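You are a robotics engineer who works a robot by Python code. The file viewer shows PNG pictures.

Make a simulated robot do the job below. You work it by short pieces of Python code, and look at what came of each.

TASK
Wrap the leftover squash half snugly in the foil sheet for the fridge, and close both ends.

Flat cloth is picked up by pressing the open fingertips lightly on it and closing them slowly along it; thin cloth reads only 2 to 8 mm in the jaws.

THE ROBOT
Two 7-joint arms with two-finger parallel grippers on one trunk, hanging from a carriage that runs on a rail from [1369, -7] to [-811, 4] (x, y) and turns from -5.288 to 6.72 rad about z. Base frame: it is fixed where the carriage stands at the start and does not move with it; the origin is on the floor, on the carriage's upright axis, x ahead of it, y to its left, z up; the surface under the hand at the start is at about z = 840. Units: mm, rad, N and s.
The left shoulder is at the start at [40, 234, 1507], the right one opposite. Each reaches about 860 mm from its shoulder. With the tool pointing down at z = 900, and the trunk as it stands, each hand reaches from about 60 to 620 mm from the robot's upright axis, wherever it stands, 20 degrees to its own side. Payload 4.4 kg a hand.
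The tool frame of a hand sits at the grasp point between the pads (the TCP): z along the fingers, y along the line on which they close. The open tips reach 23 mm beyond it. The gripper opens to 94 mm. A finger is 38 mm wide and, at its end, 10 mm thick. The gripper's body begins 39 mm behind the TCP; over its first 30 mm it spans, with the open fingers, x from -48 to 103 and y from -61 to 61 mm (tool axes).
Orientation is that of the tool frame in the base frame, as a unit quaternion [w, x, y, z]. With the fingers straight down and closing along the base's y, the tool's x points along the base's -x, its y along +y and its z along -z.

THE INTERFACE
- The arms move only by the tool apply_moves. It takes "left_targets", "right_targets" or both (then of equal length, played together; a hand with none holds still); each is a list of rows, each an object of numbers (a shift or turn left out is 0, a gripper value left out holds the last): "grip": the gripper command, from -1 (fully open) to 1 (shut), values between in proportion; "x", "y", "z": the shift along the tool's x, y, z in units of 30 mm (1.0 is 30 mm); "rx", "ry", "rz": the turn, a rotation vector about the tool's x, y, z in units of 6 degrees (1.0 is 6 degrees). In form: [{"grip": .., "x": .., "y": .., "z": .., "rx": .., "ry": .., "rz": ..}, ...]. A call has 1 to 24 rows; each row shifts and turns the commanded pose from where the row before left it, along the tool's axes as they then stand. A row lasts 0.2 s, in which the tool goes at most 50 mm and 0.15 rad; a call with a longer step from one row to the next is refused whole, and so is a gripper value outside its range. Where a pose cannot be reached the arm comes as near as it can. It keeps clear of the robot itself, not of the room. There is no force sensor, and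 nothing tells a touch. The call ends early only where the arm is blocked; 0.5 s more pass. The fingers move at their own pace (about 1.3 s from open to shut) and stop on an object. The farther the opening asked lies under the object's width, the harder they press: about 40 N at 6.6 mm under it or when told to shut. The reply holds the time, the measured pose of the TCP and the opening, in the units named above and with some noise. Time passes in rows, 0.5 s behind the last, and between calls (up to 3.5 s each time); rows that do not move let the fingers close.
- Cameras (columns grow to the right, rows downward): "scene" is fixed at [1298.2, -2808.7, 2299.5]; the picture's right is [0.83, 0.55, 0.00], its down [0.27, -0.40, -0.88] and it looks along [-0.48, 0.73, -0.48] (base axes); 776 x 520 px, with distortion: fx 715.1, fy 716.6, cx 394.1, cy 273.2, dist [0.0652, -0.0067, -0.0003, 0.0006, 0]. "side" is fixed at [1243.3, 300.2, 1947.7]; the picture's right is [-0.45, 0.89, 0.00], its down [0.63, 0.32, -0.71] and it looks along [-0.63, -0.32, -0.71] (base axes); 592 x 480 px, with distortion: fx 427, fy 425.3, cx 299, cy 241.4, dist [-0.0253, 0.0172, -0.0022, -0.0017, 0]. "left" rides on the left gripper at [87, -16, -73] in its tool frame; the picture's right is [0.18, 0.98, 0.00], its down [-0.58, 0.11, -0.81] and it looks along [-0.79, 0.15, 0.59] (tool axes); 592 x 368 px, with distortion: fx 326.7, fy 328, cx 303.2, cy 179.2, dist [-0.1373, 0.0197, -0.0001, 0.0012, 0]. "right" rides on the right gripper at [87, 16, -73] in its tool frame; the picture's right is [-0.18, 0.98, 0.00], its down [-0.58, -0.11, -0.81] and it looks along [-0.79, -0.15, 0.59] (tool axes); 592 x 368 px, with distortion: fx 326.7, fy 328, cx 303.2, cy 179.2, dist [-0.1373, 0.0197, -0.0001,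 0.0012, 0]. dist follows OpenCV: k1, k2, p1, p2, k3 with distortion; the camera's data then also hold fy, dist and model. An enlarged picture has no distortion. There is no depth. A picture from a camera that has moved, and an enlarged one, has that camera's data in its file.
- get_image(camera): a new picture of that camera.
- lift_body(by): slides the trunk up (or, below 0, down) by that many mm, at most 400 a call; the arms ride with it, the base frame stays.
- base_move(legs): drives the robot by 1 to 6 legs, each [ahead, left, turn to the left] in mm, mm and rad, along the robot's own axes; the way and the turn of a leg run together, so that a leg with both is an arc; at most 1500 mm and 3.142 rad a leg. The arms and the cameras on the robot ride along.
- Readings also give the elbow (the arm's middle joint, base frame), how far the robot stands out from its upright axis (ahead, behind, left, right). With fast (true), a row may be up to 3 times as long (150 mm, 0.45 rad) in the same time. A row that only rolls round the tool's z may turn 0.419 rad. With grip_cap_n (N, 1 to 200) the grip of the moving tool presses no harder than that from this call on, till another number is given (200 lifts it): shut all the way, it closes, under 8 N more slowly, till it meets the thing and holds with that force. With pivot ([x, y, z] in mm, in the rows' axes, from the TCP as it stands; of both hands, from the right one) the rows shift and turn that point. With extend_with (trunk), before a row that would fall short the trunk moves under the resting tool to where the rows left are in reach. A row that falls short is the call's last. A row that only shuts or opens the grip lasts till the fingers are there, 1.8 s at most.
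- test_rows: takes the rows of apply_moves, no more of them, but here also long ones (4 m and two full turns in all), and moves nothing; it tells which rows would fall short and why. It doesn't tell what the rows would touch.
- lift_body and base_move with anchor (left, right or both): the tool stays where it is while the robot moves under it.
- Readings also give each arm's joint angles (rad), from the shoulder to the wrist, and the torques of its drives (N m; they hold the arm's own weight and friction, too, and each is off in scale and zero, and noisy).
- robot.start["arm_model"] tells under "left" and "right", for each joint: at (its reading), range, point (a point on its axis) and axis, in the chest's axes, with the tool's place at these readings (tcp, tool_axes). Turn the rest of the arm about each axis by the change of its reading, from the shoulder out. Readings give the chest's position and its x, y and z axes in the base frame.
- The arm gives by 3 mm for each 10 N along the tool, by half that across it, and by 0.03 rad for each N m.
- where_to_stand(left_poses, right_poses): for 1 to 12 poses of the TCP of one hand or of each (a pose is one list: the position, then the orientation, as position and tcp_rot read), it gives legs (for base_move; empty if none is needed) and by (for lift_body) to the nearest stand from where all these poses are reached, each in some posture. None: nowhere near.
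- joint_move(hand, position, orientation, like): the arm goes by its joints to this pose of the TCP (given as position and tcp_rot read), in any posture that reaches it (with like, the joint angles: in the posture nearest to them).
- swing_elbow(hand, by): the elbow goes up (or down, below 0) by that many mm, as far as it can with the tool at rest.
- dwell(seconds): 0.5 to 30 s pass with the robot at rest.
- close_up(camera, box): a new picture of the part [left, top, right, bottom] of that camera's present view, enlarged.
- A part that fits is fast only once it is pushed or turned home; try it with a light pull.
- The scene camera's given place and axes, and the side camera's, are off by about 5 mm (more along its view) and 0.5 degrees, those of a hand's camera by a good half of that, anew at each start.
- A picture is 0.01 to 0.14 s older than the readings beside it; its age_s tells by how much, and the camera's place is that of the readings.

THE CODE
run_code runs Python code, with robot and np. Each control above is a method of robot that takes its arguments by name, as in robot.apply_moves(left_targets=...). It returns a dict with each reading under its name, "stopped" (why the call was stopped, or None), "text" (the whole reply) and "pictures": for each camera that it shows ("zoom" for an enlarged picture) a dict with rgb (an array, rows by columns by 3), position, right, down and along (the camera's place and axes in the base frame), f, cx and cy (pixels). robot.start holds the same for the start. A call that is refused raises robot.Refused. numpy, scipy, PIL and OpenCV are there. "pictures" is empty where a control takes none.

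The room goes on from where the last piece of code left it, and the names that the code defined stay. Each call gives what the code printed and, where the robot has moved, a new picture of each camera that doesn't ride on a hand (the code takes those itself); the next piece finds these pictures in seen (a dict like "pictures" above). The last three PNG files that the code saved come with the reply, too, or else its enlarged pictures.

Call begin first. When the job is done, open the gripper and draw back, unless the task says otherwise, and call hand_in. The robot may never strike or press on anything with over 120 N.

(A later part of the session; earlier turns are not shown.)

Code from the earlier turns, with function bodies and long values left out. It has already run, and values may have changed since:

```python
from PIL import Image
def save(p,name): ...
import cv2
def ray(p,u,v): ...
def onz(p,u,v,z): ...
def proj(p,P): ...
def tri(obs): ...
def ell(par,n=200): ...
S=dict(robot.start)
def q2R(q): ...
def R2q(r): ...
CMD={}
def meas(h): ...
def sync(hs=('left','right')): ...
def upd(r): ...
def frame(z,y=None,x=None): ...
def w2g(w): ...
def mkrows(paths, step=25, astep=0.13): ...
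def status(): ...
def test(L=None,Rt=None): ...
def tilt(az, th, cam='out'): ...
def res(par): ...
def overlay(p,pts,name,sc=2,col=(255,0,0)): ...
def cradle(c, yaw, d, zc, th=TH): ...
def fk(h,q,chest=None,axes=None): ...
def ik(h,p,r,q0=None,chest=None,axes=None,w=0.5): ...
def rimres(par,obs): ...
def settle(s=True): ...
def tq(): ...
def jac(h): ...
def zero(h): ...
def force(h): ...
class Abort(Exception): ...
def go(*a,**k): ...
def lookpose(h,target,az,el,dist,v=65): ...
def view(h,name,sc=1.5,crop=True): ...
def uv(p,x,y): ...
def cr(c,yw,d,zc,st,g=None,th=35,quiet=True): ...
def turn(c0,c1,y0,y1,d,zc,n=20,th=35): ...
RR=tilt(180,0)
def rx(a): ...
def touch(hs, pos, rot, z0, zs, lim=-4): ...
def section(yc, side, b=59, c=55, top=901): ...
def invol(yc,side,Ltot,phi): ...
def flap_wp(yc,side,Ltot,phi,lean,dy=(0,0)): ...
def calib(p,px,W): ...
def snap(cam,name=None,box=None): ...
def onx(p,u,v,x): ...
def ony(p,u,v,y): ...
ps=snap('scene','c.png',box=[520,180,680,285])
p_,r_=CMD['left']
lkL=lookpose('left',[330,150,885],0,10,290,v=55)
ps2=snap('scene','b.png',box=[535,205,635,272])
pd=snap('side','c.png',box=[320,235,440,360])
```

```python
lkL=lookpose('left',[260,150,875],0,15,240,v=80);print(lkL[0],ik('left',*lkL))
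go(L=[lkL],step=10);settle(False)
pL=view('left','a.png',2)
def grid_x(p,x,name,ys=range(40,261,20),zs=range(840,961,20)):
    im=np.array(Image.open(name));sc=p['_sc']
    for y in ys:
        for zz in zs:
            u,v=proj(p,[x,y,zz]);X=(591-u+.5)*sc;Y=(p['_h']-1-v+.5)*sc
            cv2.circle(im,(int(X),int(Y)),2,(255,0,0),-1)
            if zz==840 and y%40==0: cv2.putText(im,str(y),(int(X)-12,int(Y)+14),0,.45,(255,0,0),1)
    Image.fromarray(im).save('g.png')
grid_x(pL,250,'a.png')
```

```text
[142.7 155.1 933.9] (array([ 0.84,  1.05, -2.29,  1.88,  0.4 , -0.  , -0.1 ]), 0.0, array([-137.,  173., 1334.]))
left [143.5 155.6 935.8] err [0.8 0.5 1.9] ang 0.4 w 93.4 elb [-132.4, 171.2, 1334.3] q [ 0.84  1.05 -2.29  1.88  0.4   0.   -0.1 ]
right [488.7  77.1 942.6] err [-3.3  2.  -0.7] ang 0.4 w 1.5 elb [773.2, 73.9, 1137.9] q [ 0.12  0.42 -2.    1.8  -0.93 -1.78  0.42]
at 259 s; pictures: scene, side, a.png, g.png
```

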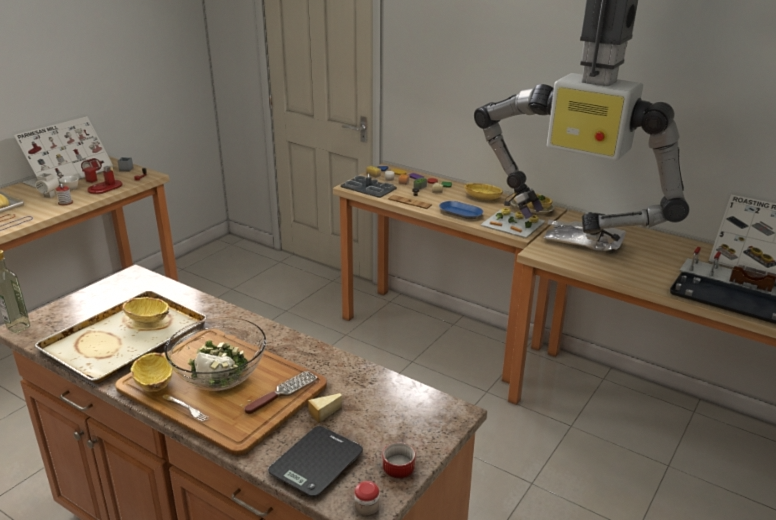

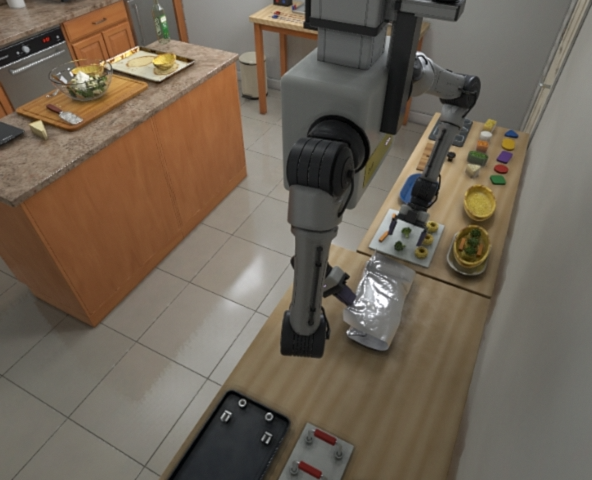

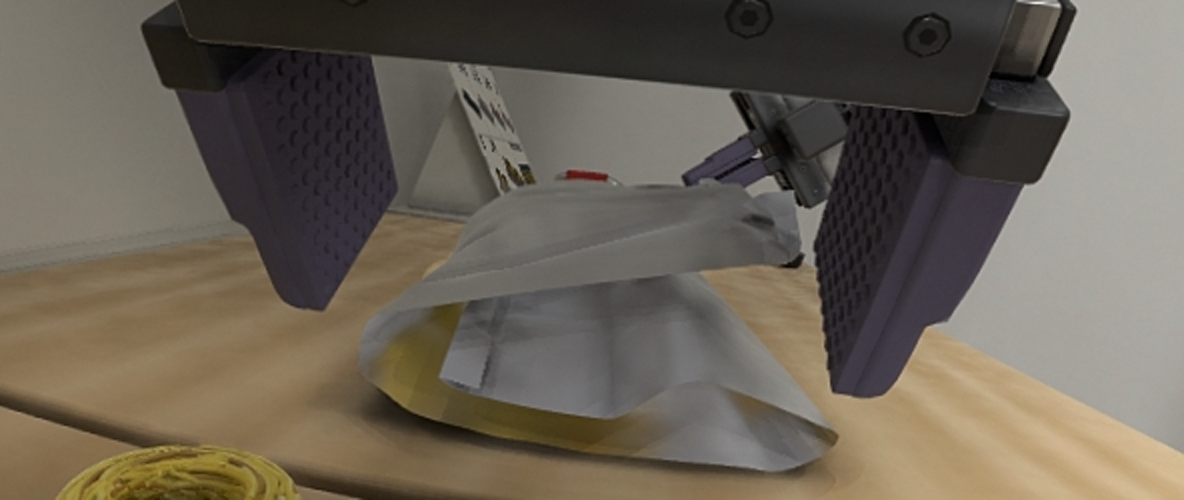

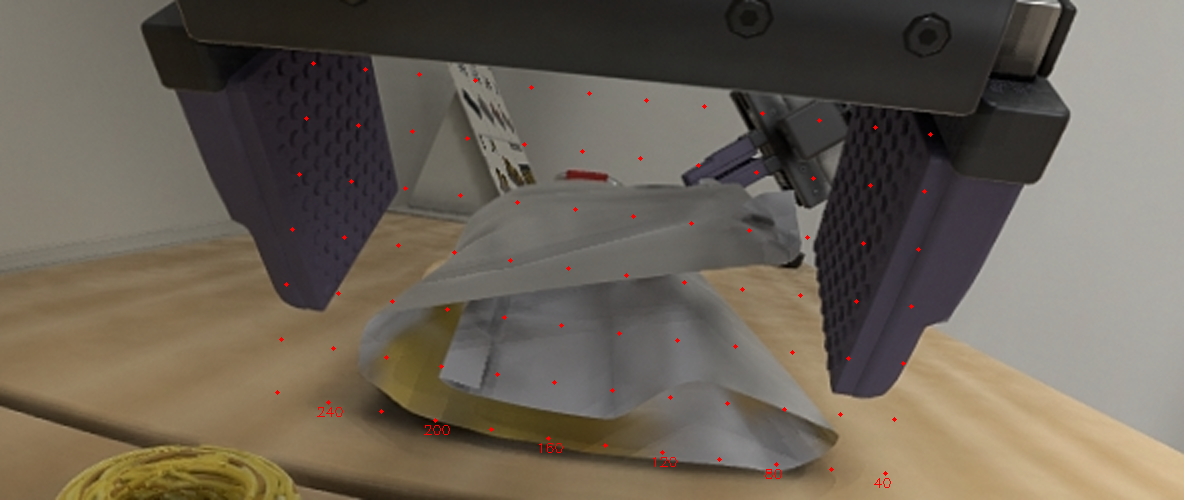

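```python
def tipgo(h,tip,r,g=None,step=8,**k):
    w=[(np.array(tip,float)-r.apply([0,0,23]),r,g)]
    return go(L=w,step=step,**k) if h=='left' else go(Rt=w,step=step,**k)
tipgo('right',[491,125,945],rx(50)*RR,quiet=True)
pL=view('left','a.png',2)
tipgo('right',[491,165,965],rx(40)*RR,quiet=True);settle(False)
pL=view('left','b.png',2);ps2=snap('scene','c.png',box=[535,195,645,272])
```

```text
at 264 s; pictures: scene, side, a.png, b.png, c.png
```

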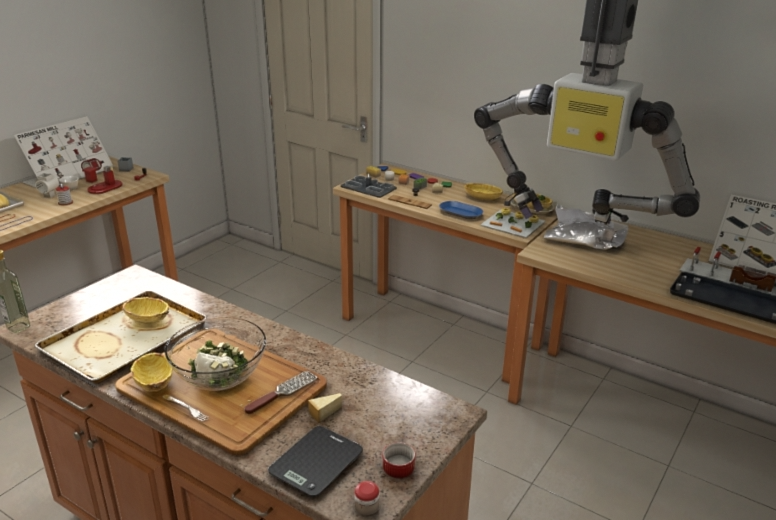

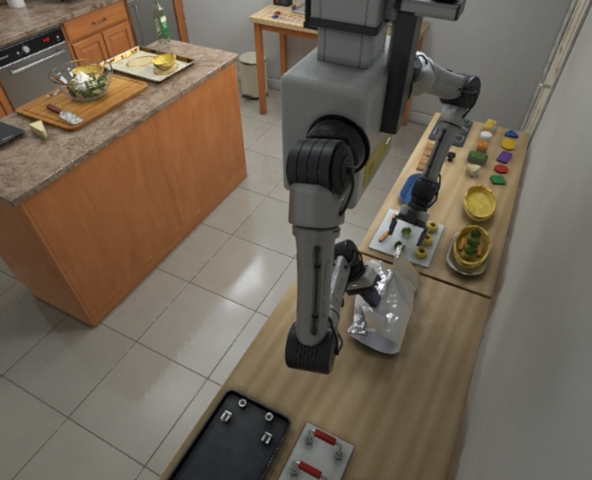

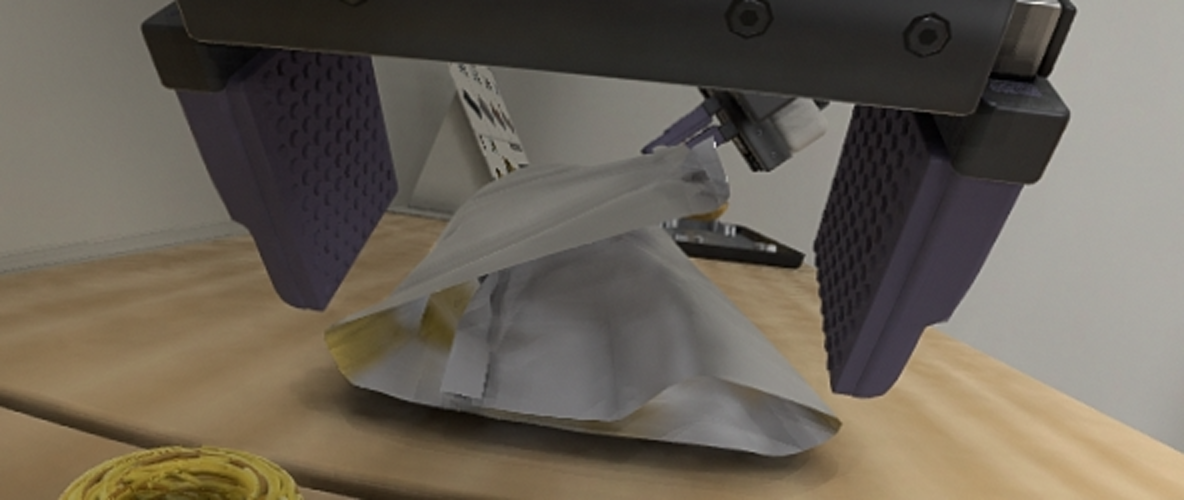

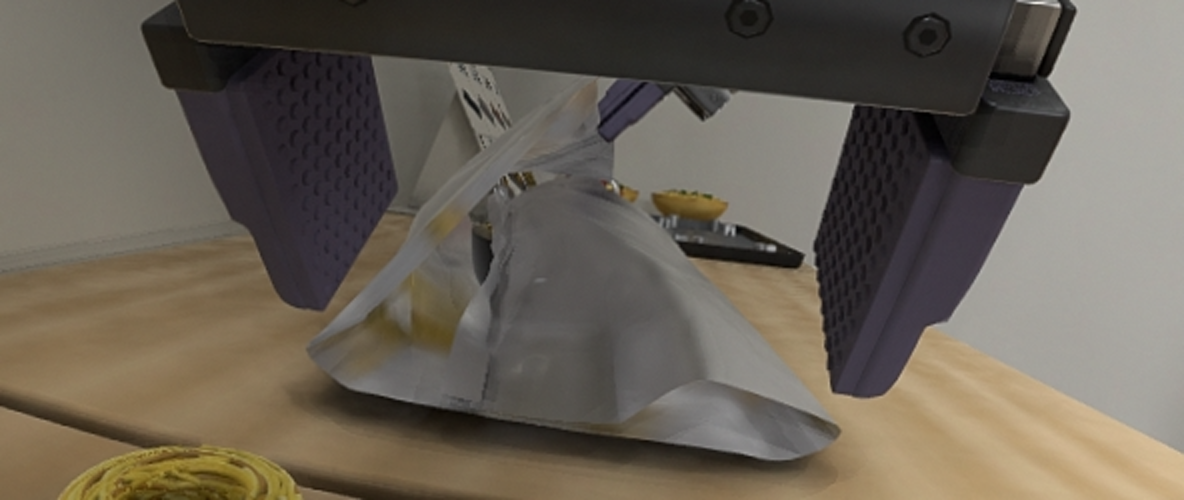

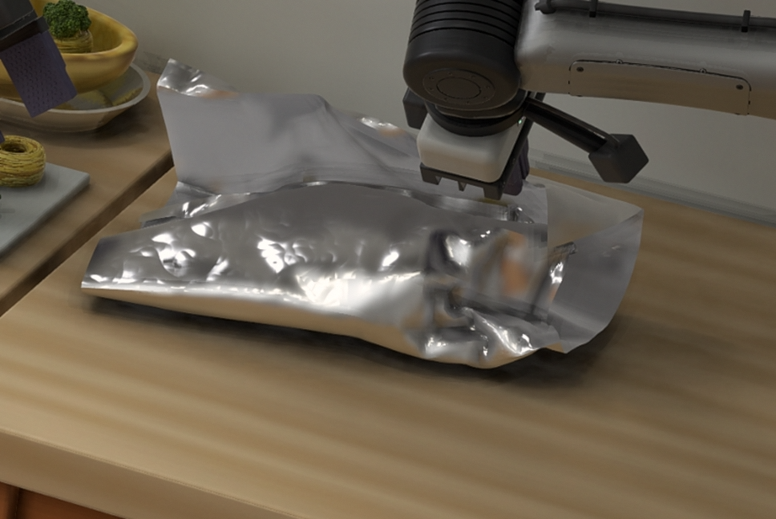

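```python
for tip,ln in(([491,200,1005],20),([491,250,1015],5),([491,300,995],0),([491,340,955],-5)):
    tipgo('right',tip,rx(ln)*RR,step=10,quiet=True)
settle(False)
pL=view('left','a.png',2);ps2=snap('scene','c.png',box=[535,185,655,272]);pd=snap('side','b.png',box=[330,225,480,375])
```

```text
at 272 s; pictures: scene, side, a.png, c.png, b.png
```

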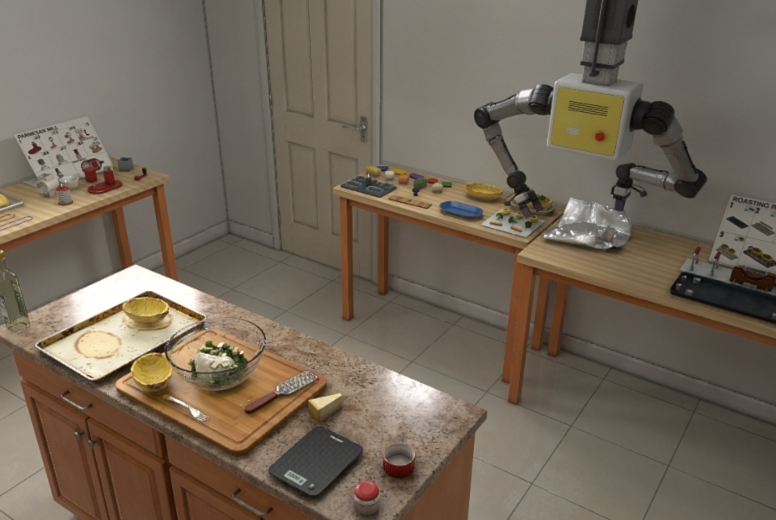

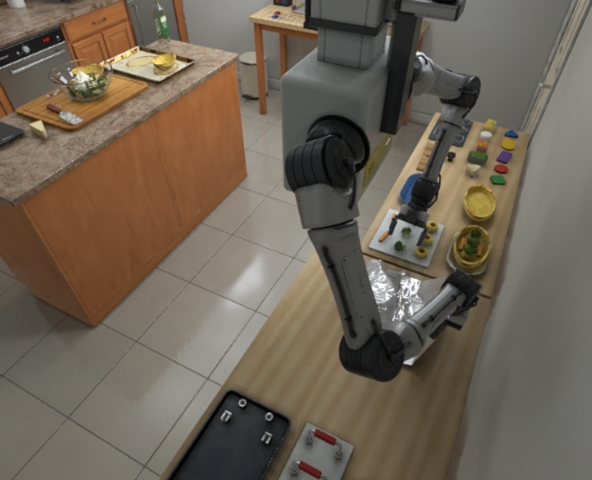

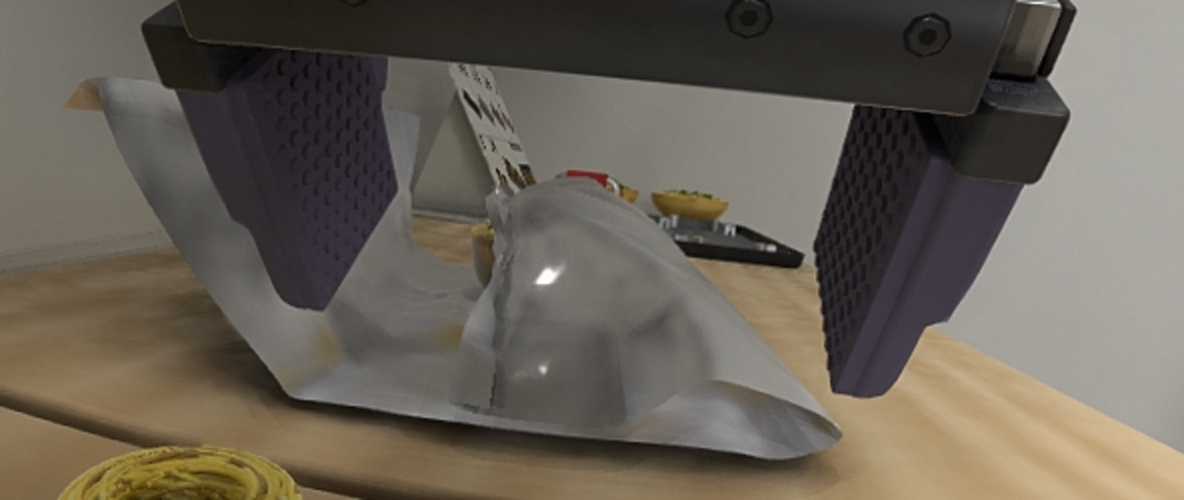

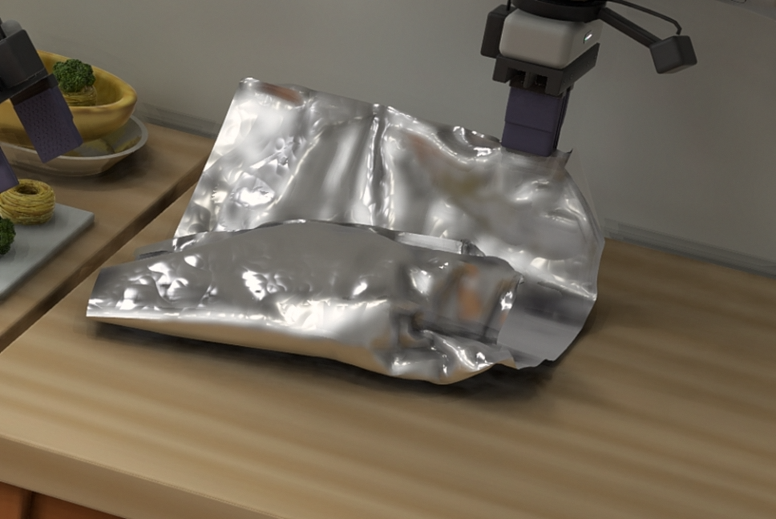

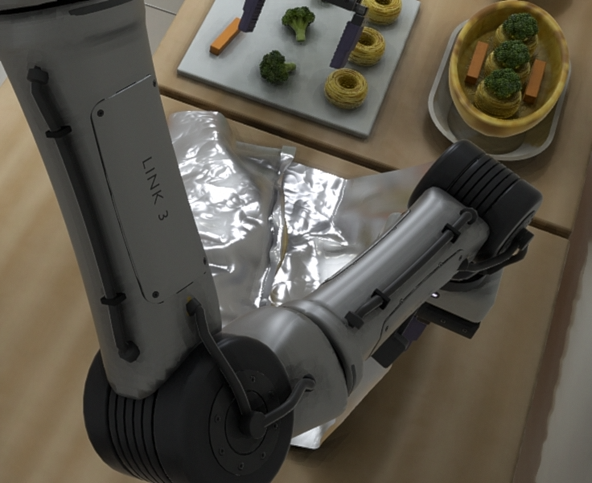

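```python
print('rim',onx(pL,*uv(pL,474,230),412),'peak',onx(pL,*uv(pL,575,178),412),'tail',onx(pL,*uv(pL,495,195),412))
for tip,ln in(([491,368,915],-5),([491,385,875],-5)):
    tipgo('right',tip,rx(ln)*RR,step=10,quiet=True)
go(Rt=[(None,None,w2g(20))],quiet=True)
p_,r_=CMD['right'];go(Rt=[(p_+[0,0,50],r_),(p_+[30,-40,120],RR)],step=15,quiet=True)
lk=lookpose('right',[420,190,880],215,33,300,v=75);print(lk[0])
go(Rt=[(lk[0],lk[1],-1)],step=20);settle()
pL=view('left','a.png',2);pR=view('right','b.png',2);pd=snap('side','c.png',box=[330,225,480,375])
```

```text
rim [412.  226.1 888.6] peak [412.  169.9 926.6] tail [412.  216.  910.8]
[ 537.5  271.3 1006.9]
left [143.5 155.6 936. ] err [0.8 0.5 2.1] ang 0.4 w 93.4 elb [-138.9, 175.3, 1334.1] q [ 0.84  1.05 -2.29  1.88  0.4   0.   -0.1 ]
right [ 533.7  273.3 1007.5] err [-3.8  2.   0.6] ang 0.3 w 93.8 elb [873.1, 202.4, 1236.0] q [ 0.55  0.74 -1.39  2.    1.02 -1.23 -1.15]
at 281 s; pictures: scene, side, a.png, b.png, c.png
```

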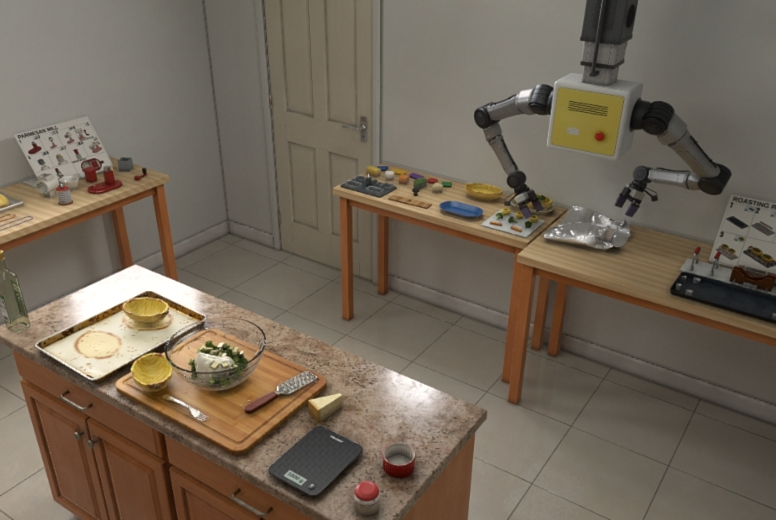

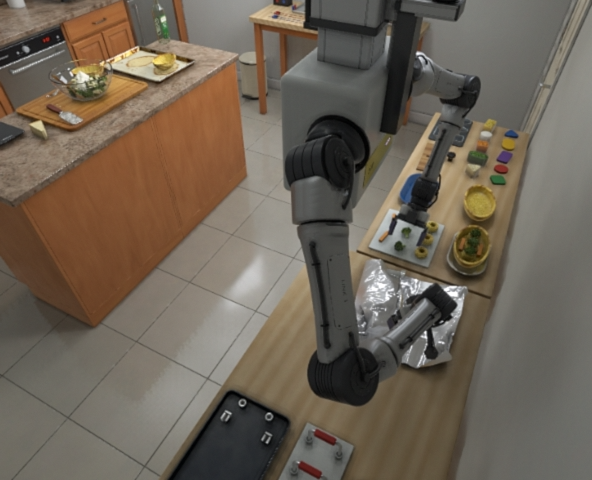

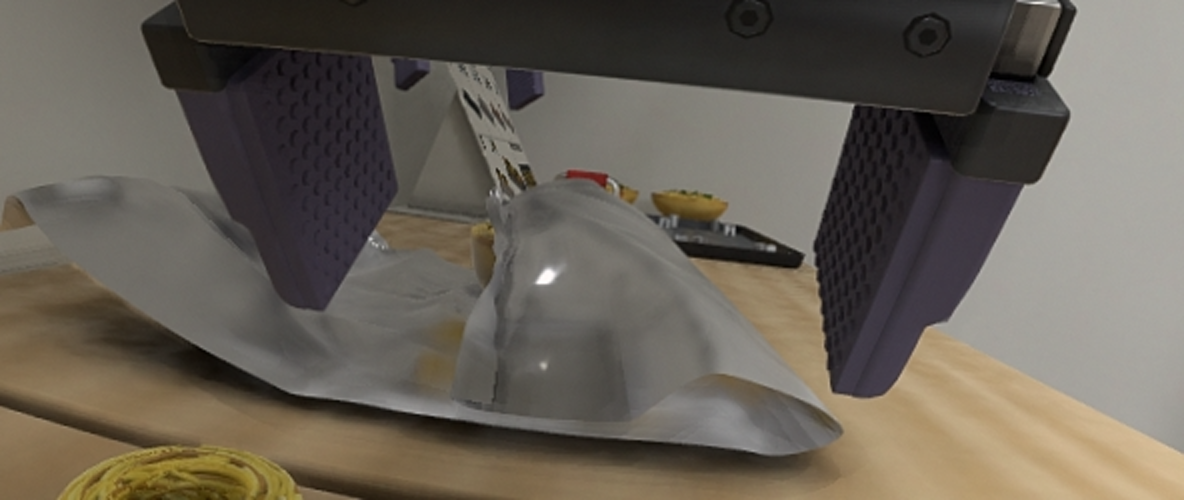

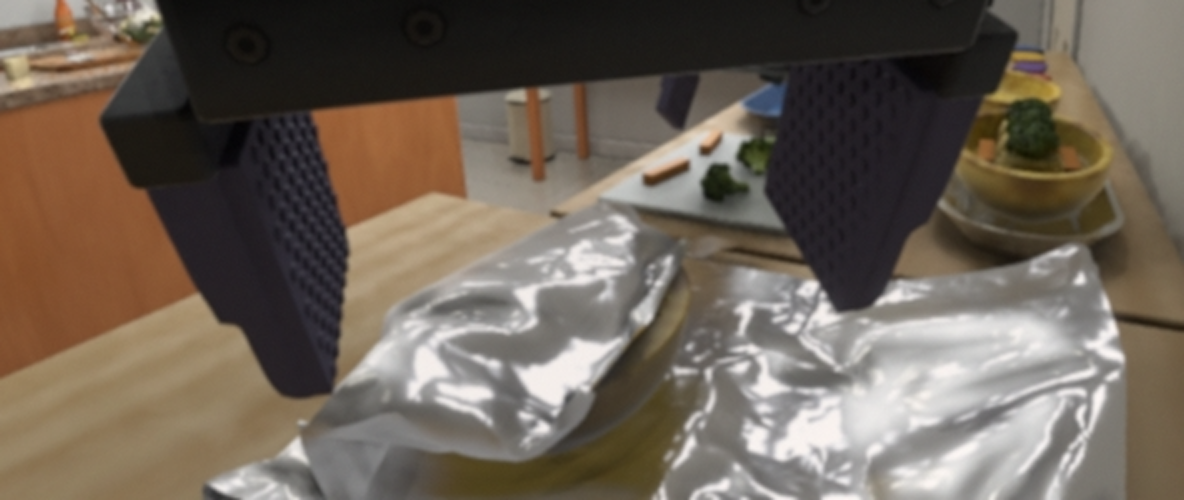

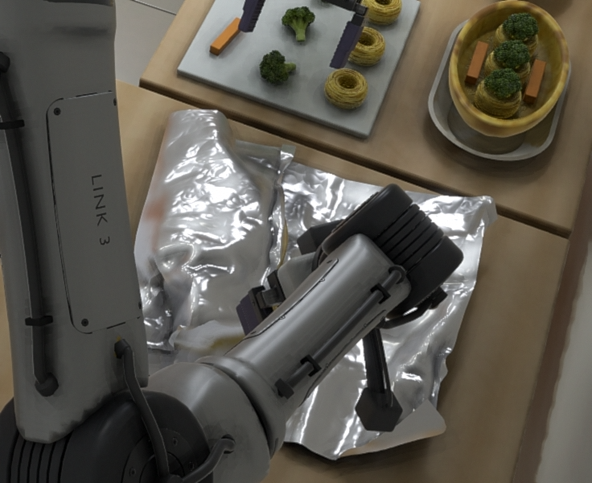

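```python
pL0=pL
lk=lookpose('left',[390,200,880],-40,35,290,v=75);print(lk[0],ik('left',*lk))
go(L=[([200,200,1010],tilt(-10,20)),lk],step=20);settle()
pL=view('left','a.png',2);pR=view('right','b.png',2)
```

```text
[ 292.9  287.1 1005.8] (array([ 1.42,  0.38, -2.52,  1.95,  1.18, -0.48, -0.68]), 0.0, array([  51.,  380., 1407.]))
left [ 291.4  287.1 1003.4] err [-1.5  0.  -2.4] ang 0.4 w 93.4 elb [-11.7, 326.1, 1343.7] q [ 1.17  0.58 -2.16  1.95  1.16 -0.79 -0.91]
right [ 533.7  273.2 1007.4] err [-0.1  0.  -0.1] ang 0.0 w 93.8 elb [876.0, 206.8, 1240.9] q [ 0.56  0.74 -1.4   2.    1.02 -1.22 -1.14]
at 285 s; pictures: scene, side, a.png, b.png
```

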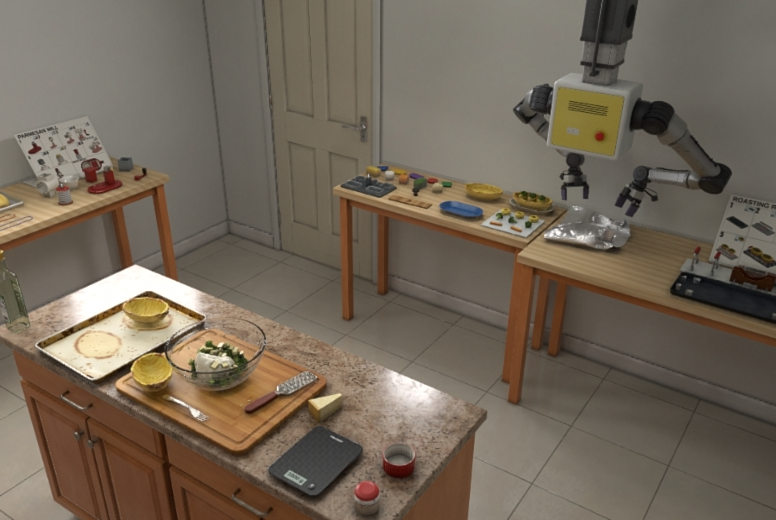

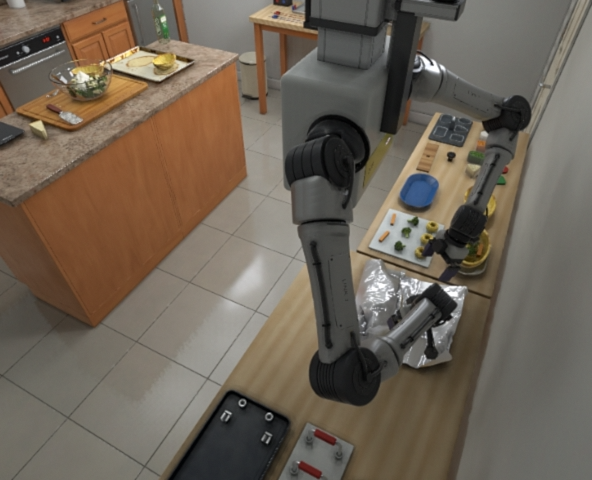

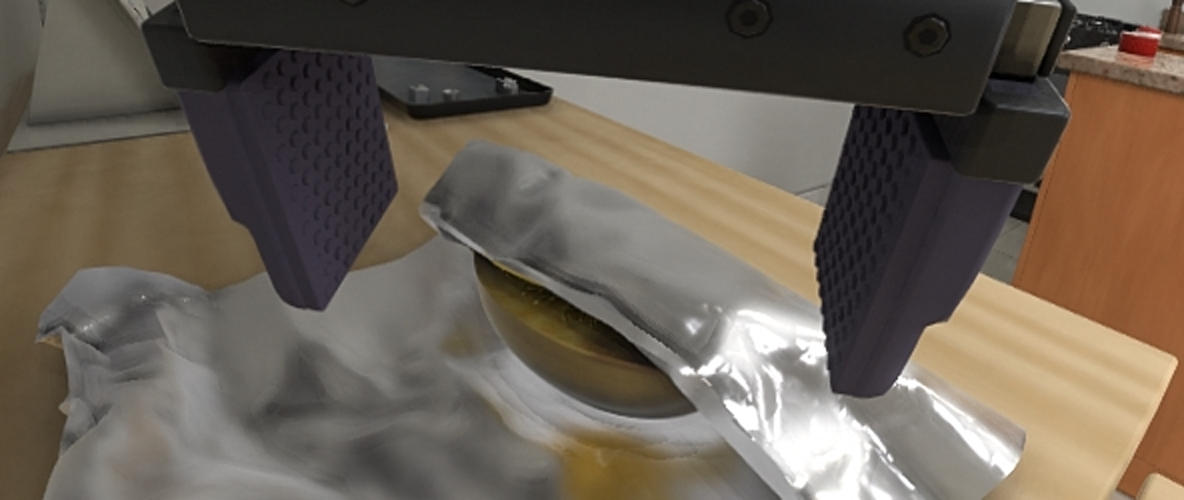

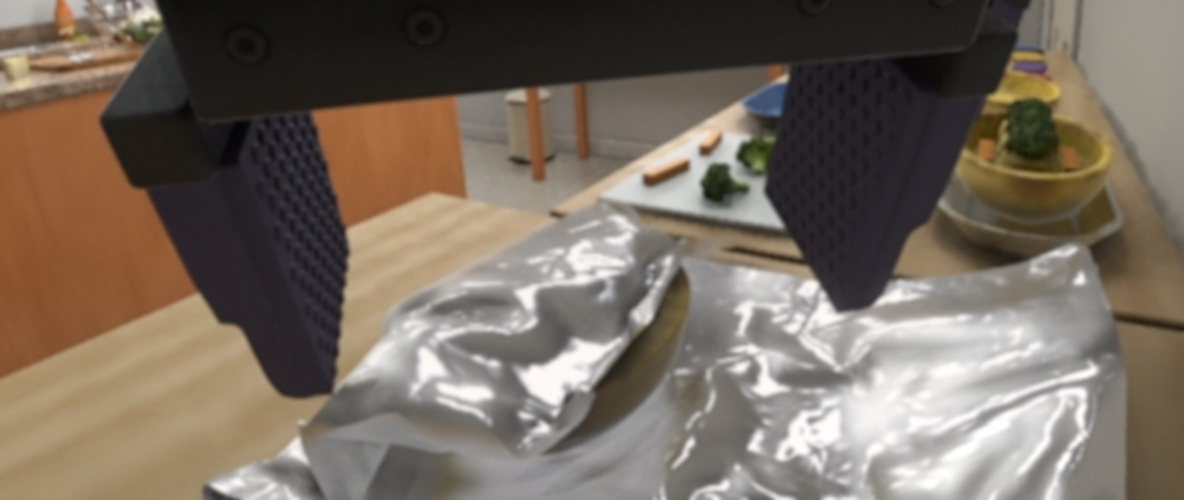

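```python
def curve3d(pa,ptsa,pb,polyb,rng=(100,500)):
    poly=np.array([uv(pb,*q) if '_sc' in pb else q for q in polyb],float)
    dense=np.concatenate([np.linspace(poly[i],poly[i+1],40) for i in range(len(poly)-1)])
    out=[]
    for q in ptsa:
        o,d=ray(pa,*(uv(pa,*q) if '_sc' in pa else q));ts=np.arange(rng[0],rng[1],1.)
        e=[np.linalg.norm(dense-proj(pb,o+t*d),axis=1).min() for t in ts];i=int(np.argmin(e));out.append((o+ts[i]*d).round(0));print(q,out[-1],round(e[i],1))
    return out
edgeL=[(422,215),(470,247),(520,272),(570,300),(620,332),(670,378),(720,435),(775,495)]
curve3d(pL,edgeL,pR,[(560,445),(590,410),(597,385),(630,345),(660,305),(683,262),(720,245)])
print()
curve3d(pL,edgeL,pL0,[(452,400),(462,345),(480,300),(494,270),(495,235),(486,215),(490,192)]);
```

```text
(422, 215) [477. 234. 909.] 0.1
(470, 247) [440. 227. 907.] 0.1
(520, 272) [385. 236. 923.] 0.1
(570, 300) [377. 218. 911.] 0.7
(620, 332) [359. 207. 903.] 3.7
(670, 378) [339. 199. 891.] 2.3
(720, 435) [314. 196. 881.] 0.2
(775, 495) [300. 173. 850.] 0.1

(422, 215) [482. 232. 907.] 0.2
(470, 247) [444. 225. 905.] 0.1
(520, 272) [410. 219. 907.] 0.2
(570, 300) [382. 214. 907.] 0.3
(620, 332) [356. 210. 906.] 0.3
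(670, 378) [337. 201. 893.] 0.2
(720, 435) [314. 196. 881.] 0.5
(775, 495) [288. 196. 875.] 0.4
at 285 s; pictures: none, as the robot has not moved
```

```python
lkL=lookpose('left',[260,165,875],0,16,240,v=80)
go(L=[([200,200,1010],tilt(-10,20)),lkL],Rt=[([480,230,1010],RR,1),([412,185,975],RR)],step=20,quiet=True);settle()
tipgo('right',[412,180,915],RR,quiet=True);zero('right')
for zz in (908,904,901,899,897,895):
    tipgo('right',[412,180,zz],RR,step=3,quiet=True);f=force('right');print(zz,S['right_position'],f)
    if f[2]<-3: break
pL=view('left','a.png',2)
```

```text
908 [412.3, 180.2, 936.2] [ -3.7   1.5 -15.7]
at 291 s; pictures: scene, side, a.png
```

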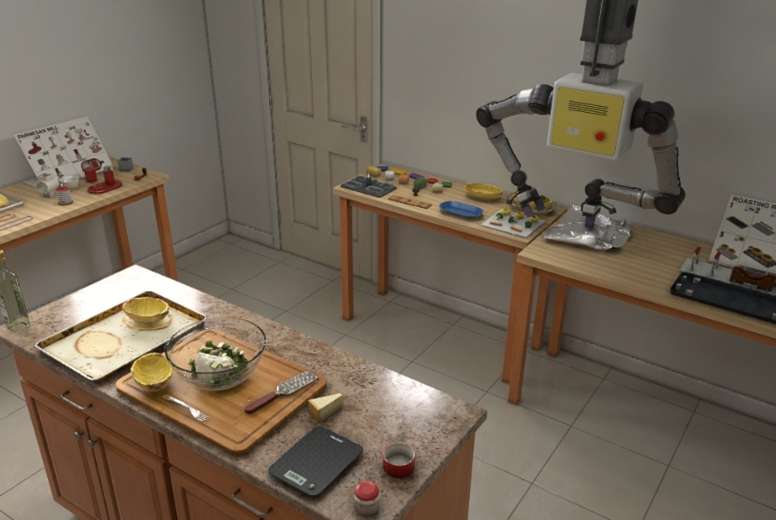

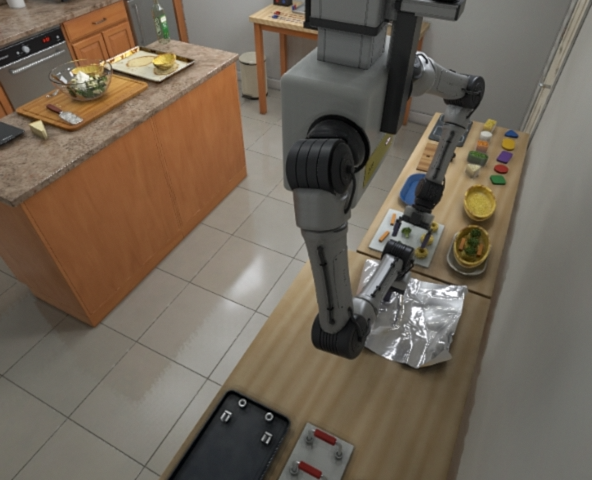

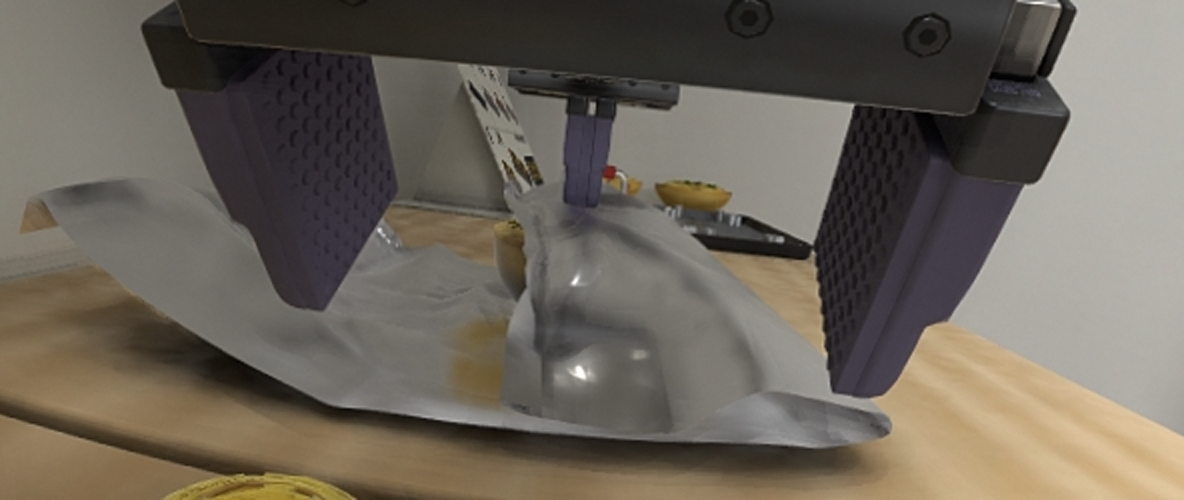

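```python
zz=911.5
tipgo('right',[412,180,zz],RR,step=3,quiet=True);print(force('right'))
for y in (188,196,204,212,220,228,236):
    zz-= {188:.6,196:1.3,204:2,212:2.6,220:3.2,228:3.8,236:4}[y]
    tipgo('right',[412,y,zz],RR,step=3,quiet=True);f=force('right');print(y,round(zz,1),S['right_position'],f)
    zz+=np.clip((-f[2]-3)*0.25,-1.2,2)
    if y==212: pL=view('left','b.png',2)
pL=view('left','a.png',2);ps2=snap('scene','c.png',box=[535,185,655,272])
```

```text
[-1.6  0.9 -5.7]
188 910.9 [411.6, 188.3, 937.0] [-2.4  2.4 -7.6]
196 910.8 [412.0, 196.4, 936.1] [-1.6  1.3 -6.4]
204 909.6 [411.9, 203.9, 933.7] [-2.4  2.2 -6.2]
212 907.8 [413.1, 212.4, 932.4] [-1.6  2.5 -6.8]
220 905.6 [413.6, 220.7, 932.0] [-2.1  2.  -6.5]
228 902.6 [413.2, 231.3, 926.4] [-1.6  2.  -5. ]
236 899.1 [413.5, 237.1, 922.9] [-1.3  3.6 -2.7]
at 299 s; pictures: scene, side, b.png, a.png, c.png
```

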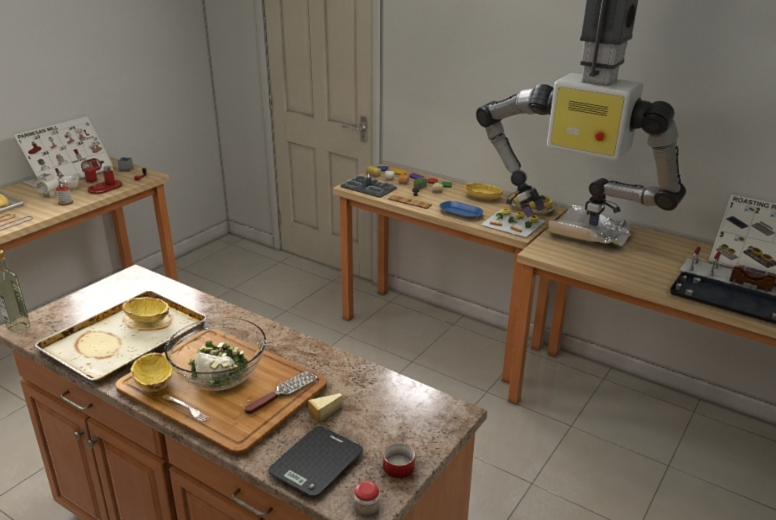

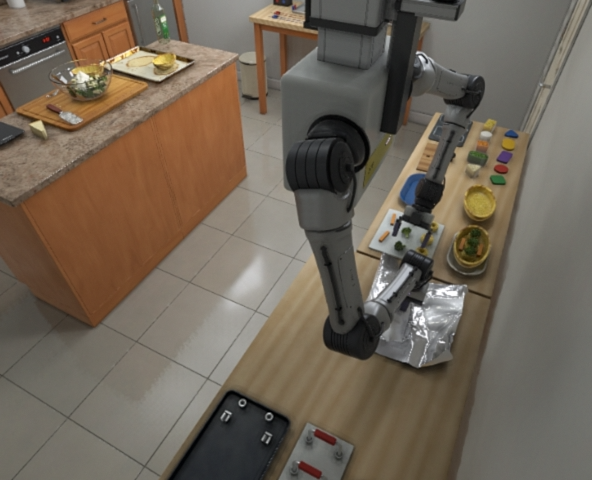

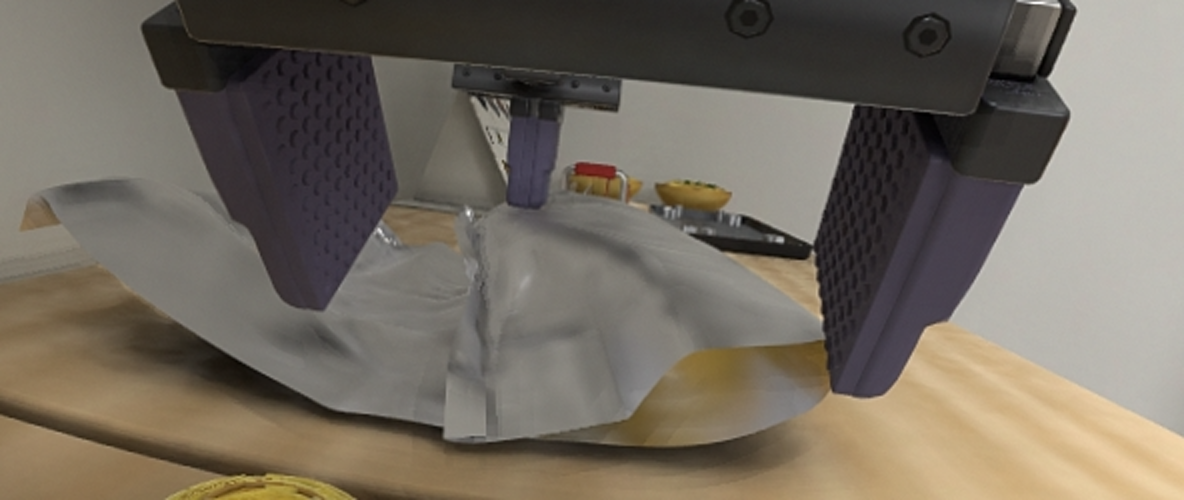

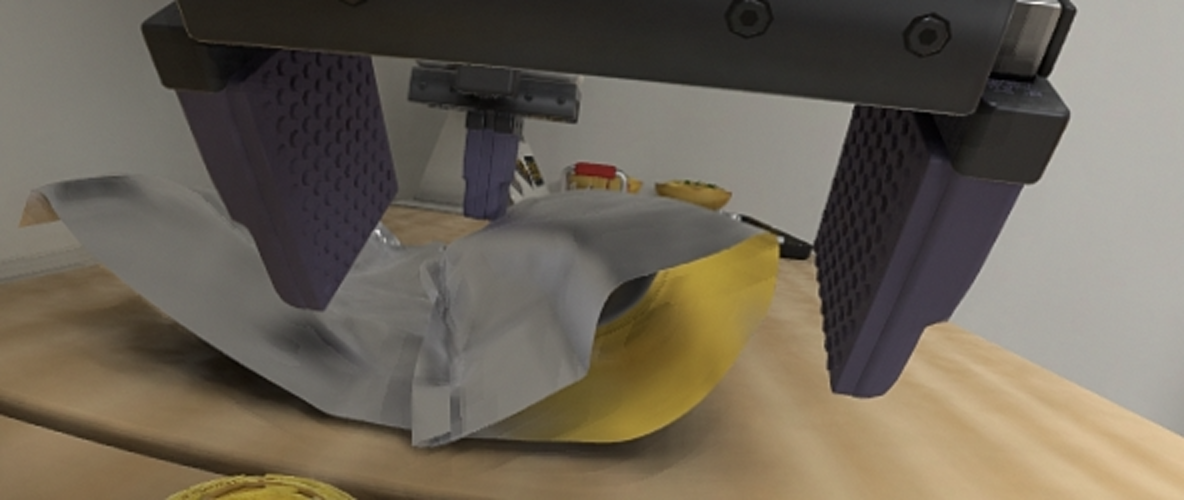

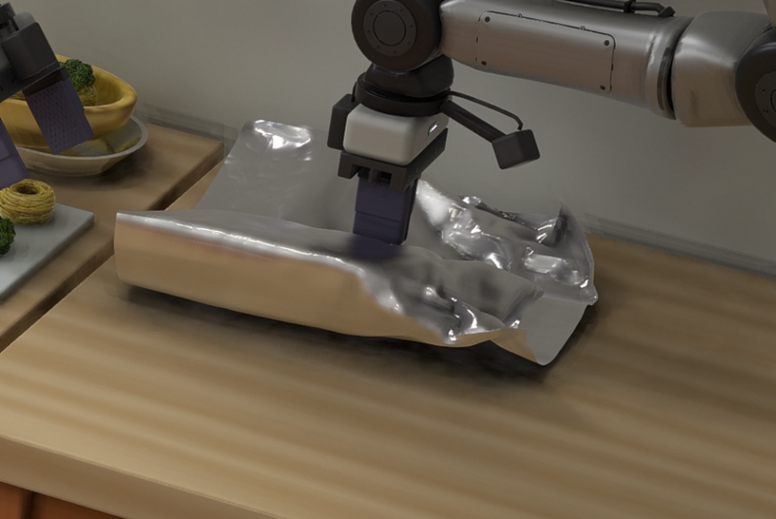

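```python
def tips(h,lst,step=5,**k):
    w=[(np.array(t[0],float)-t[1].apply([0,0,23]),t[1],t[2] if len(t)>2 else None) for t in lst]
    return go(L=w,step=step,**k) if h=='left' else go(Rt=w,step=step,**k)
tips('right',[([412,241,895],rx(-8)*RR),([412,241,884],rx(-20)*RR),([412,237,872],rx(-32)*RR)],step=3,astep=.06,quiet=True);print(force('right'))
pL=view('left','b.png',2)
tips('right',[([412,231,863],rx(-35)*RR),([412,226,857],rx(-35)*RR)],step=3,quiet=True);print(force('right'))
pL=view('left','a.png',2)
```

```text
[-2.7  6.2 -3.8]
[-1.7  3.9 -2.1]
at 305 s; pictures: scene, side, b.png, a.png
```

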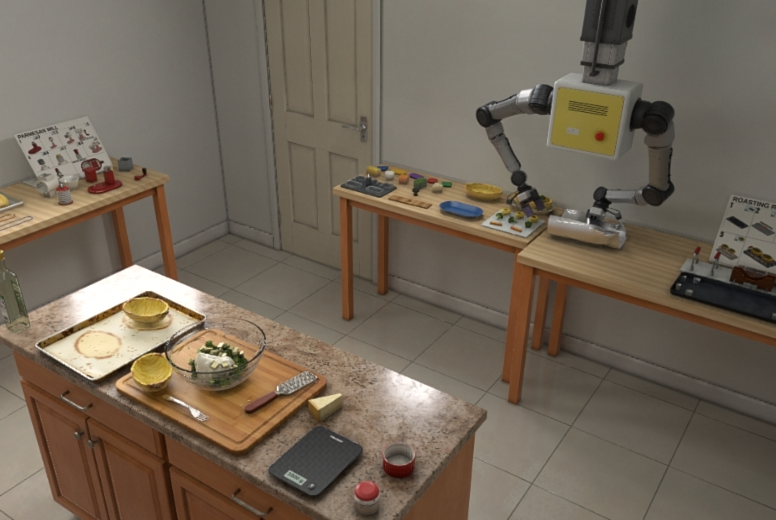

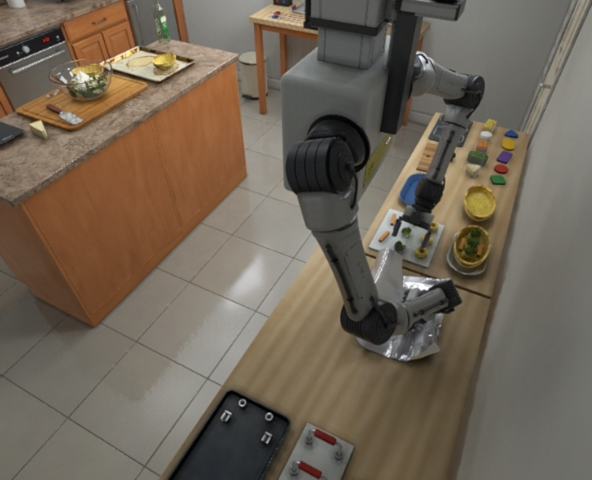

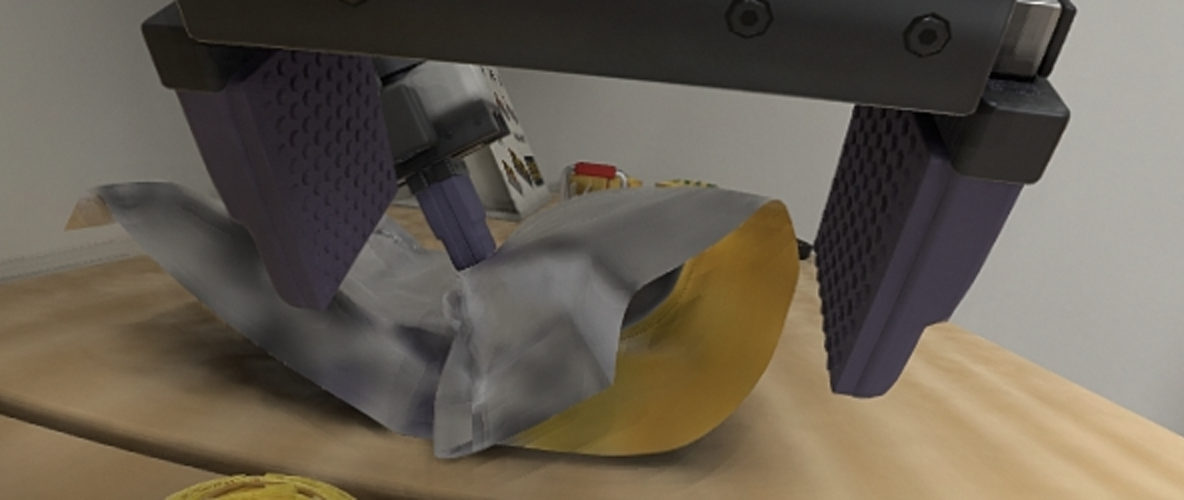

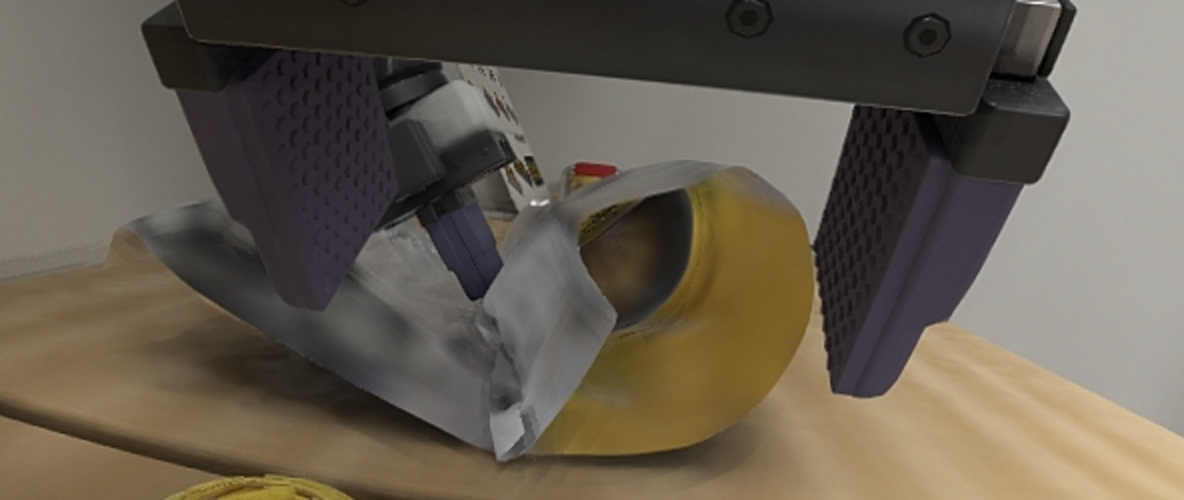

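```python
tips('right',[([412,240,866],rx(-35)*RR),([412,262,895],rx(-25)*RR),([430,265,960],RR)],step=6,quiet=True)
lk=lookpose('right',[480,170,880],190,25,270,v=80);print(lk[0])
go(Rt=[([540,230,1010],RR,-1),lk],step=20);settle()
pL=view('left','a.png',2);pR=view('right','b.png',2);grid_x(pL,335,'a.png')
```

```text
[610.3 192.6 971.6]
left [145.6 169.1 936.1] err [-0.5 -1.2 -1.5] ang 0.0 w 93.4 elb [-131.8, 184.5, 1338.1] q [ 0.89  1.03 -2.31  1.88  0.82 -0.02 -0.49]
right [608.7 191.6 972. ] err [-1.6 -1.   0.4] ang 0.4 w 93.6 elb [951.1, 121.1, 1280.0] q [ 0.33  1.03 -1.44  2.06  0.93 -0.75 -0.88]
at 317 s; pictures: scene, side, a.png, b.png, g.png
```

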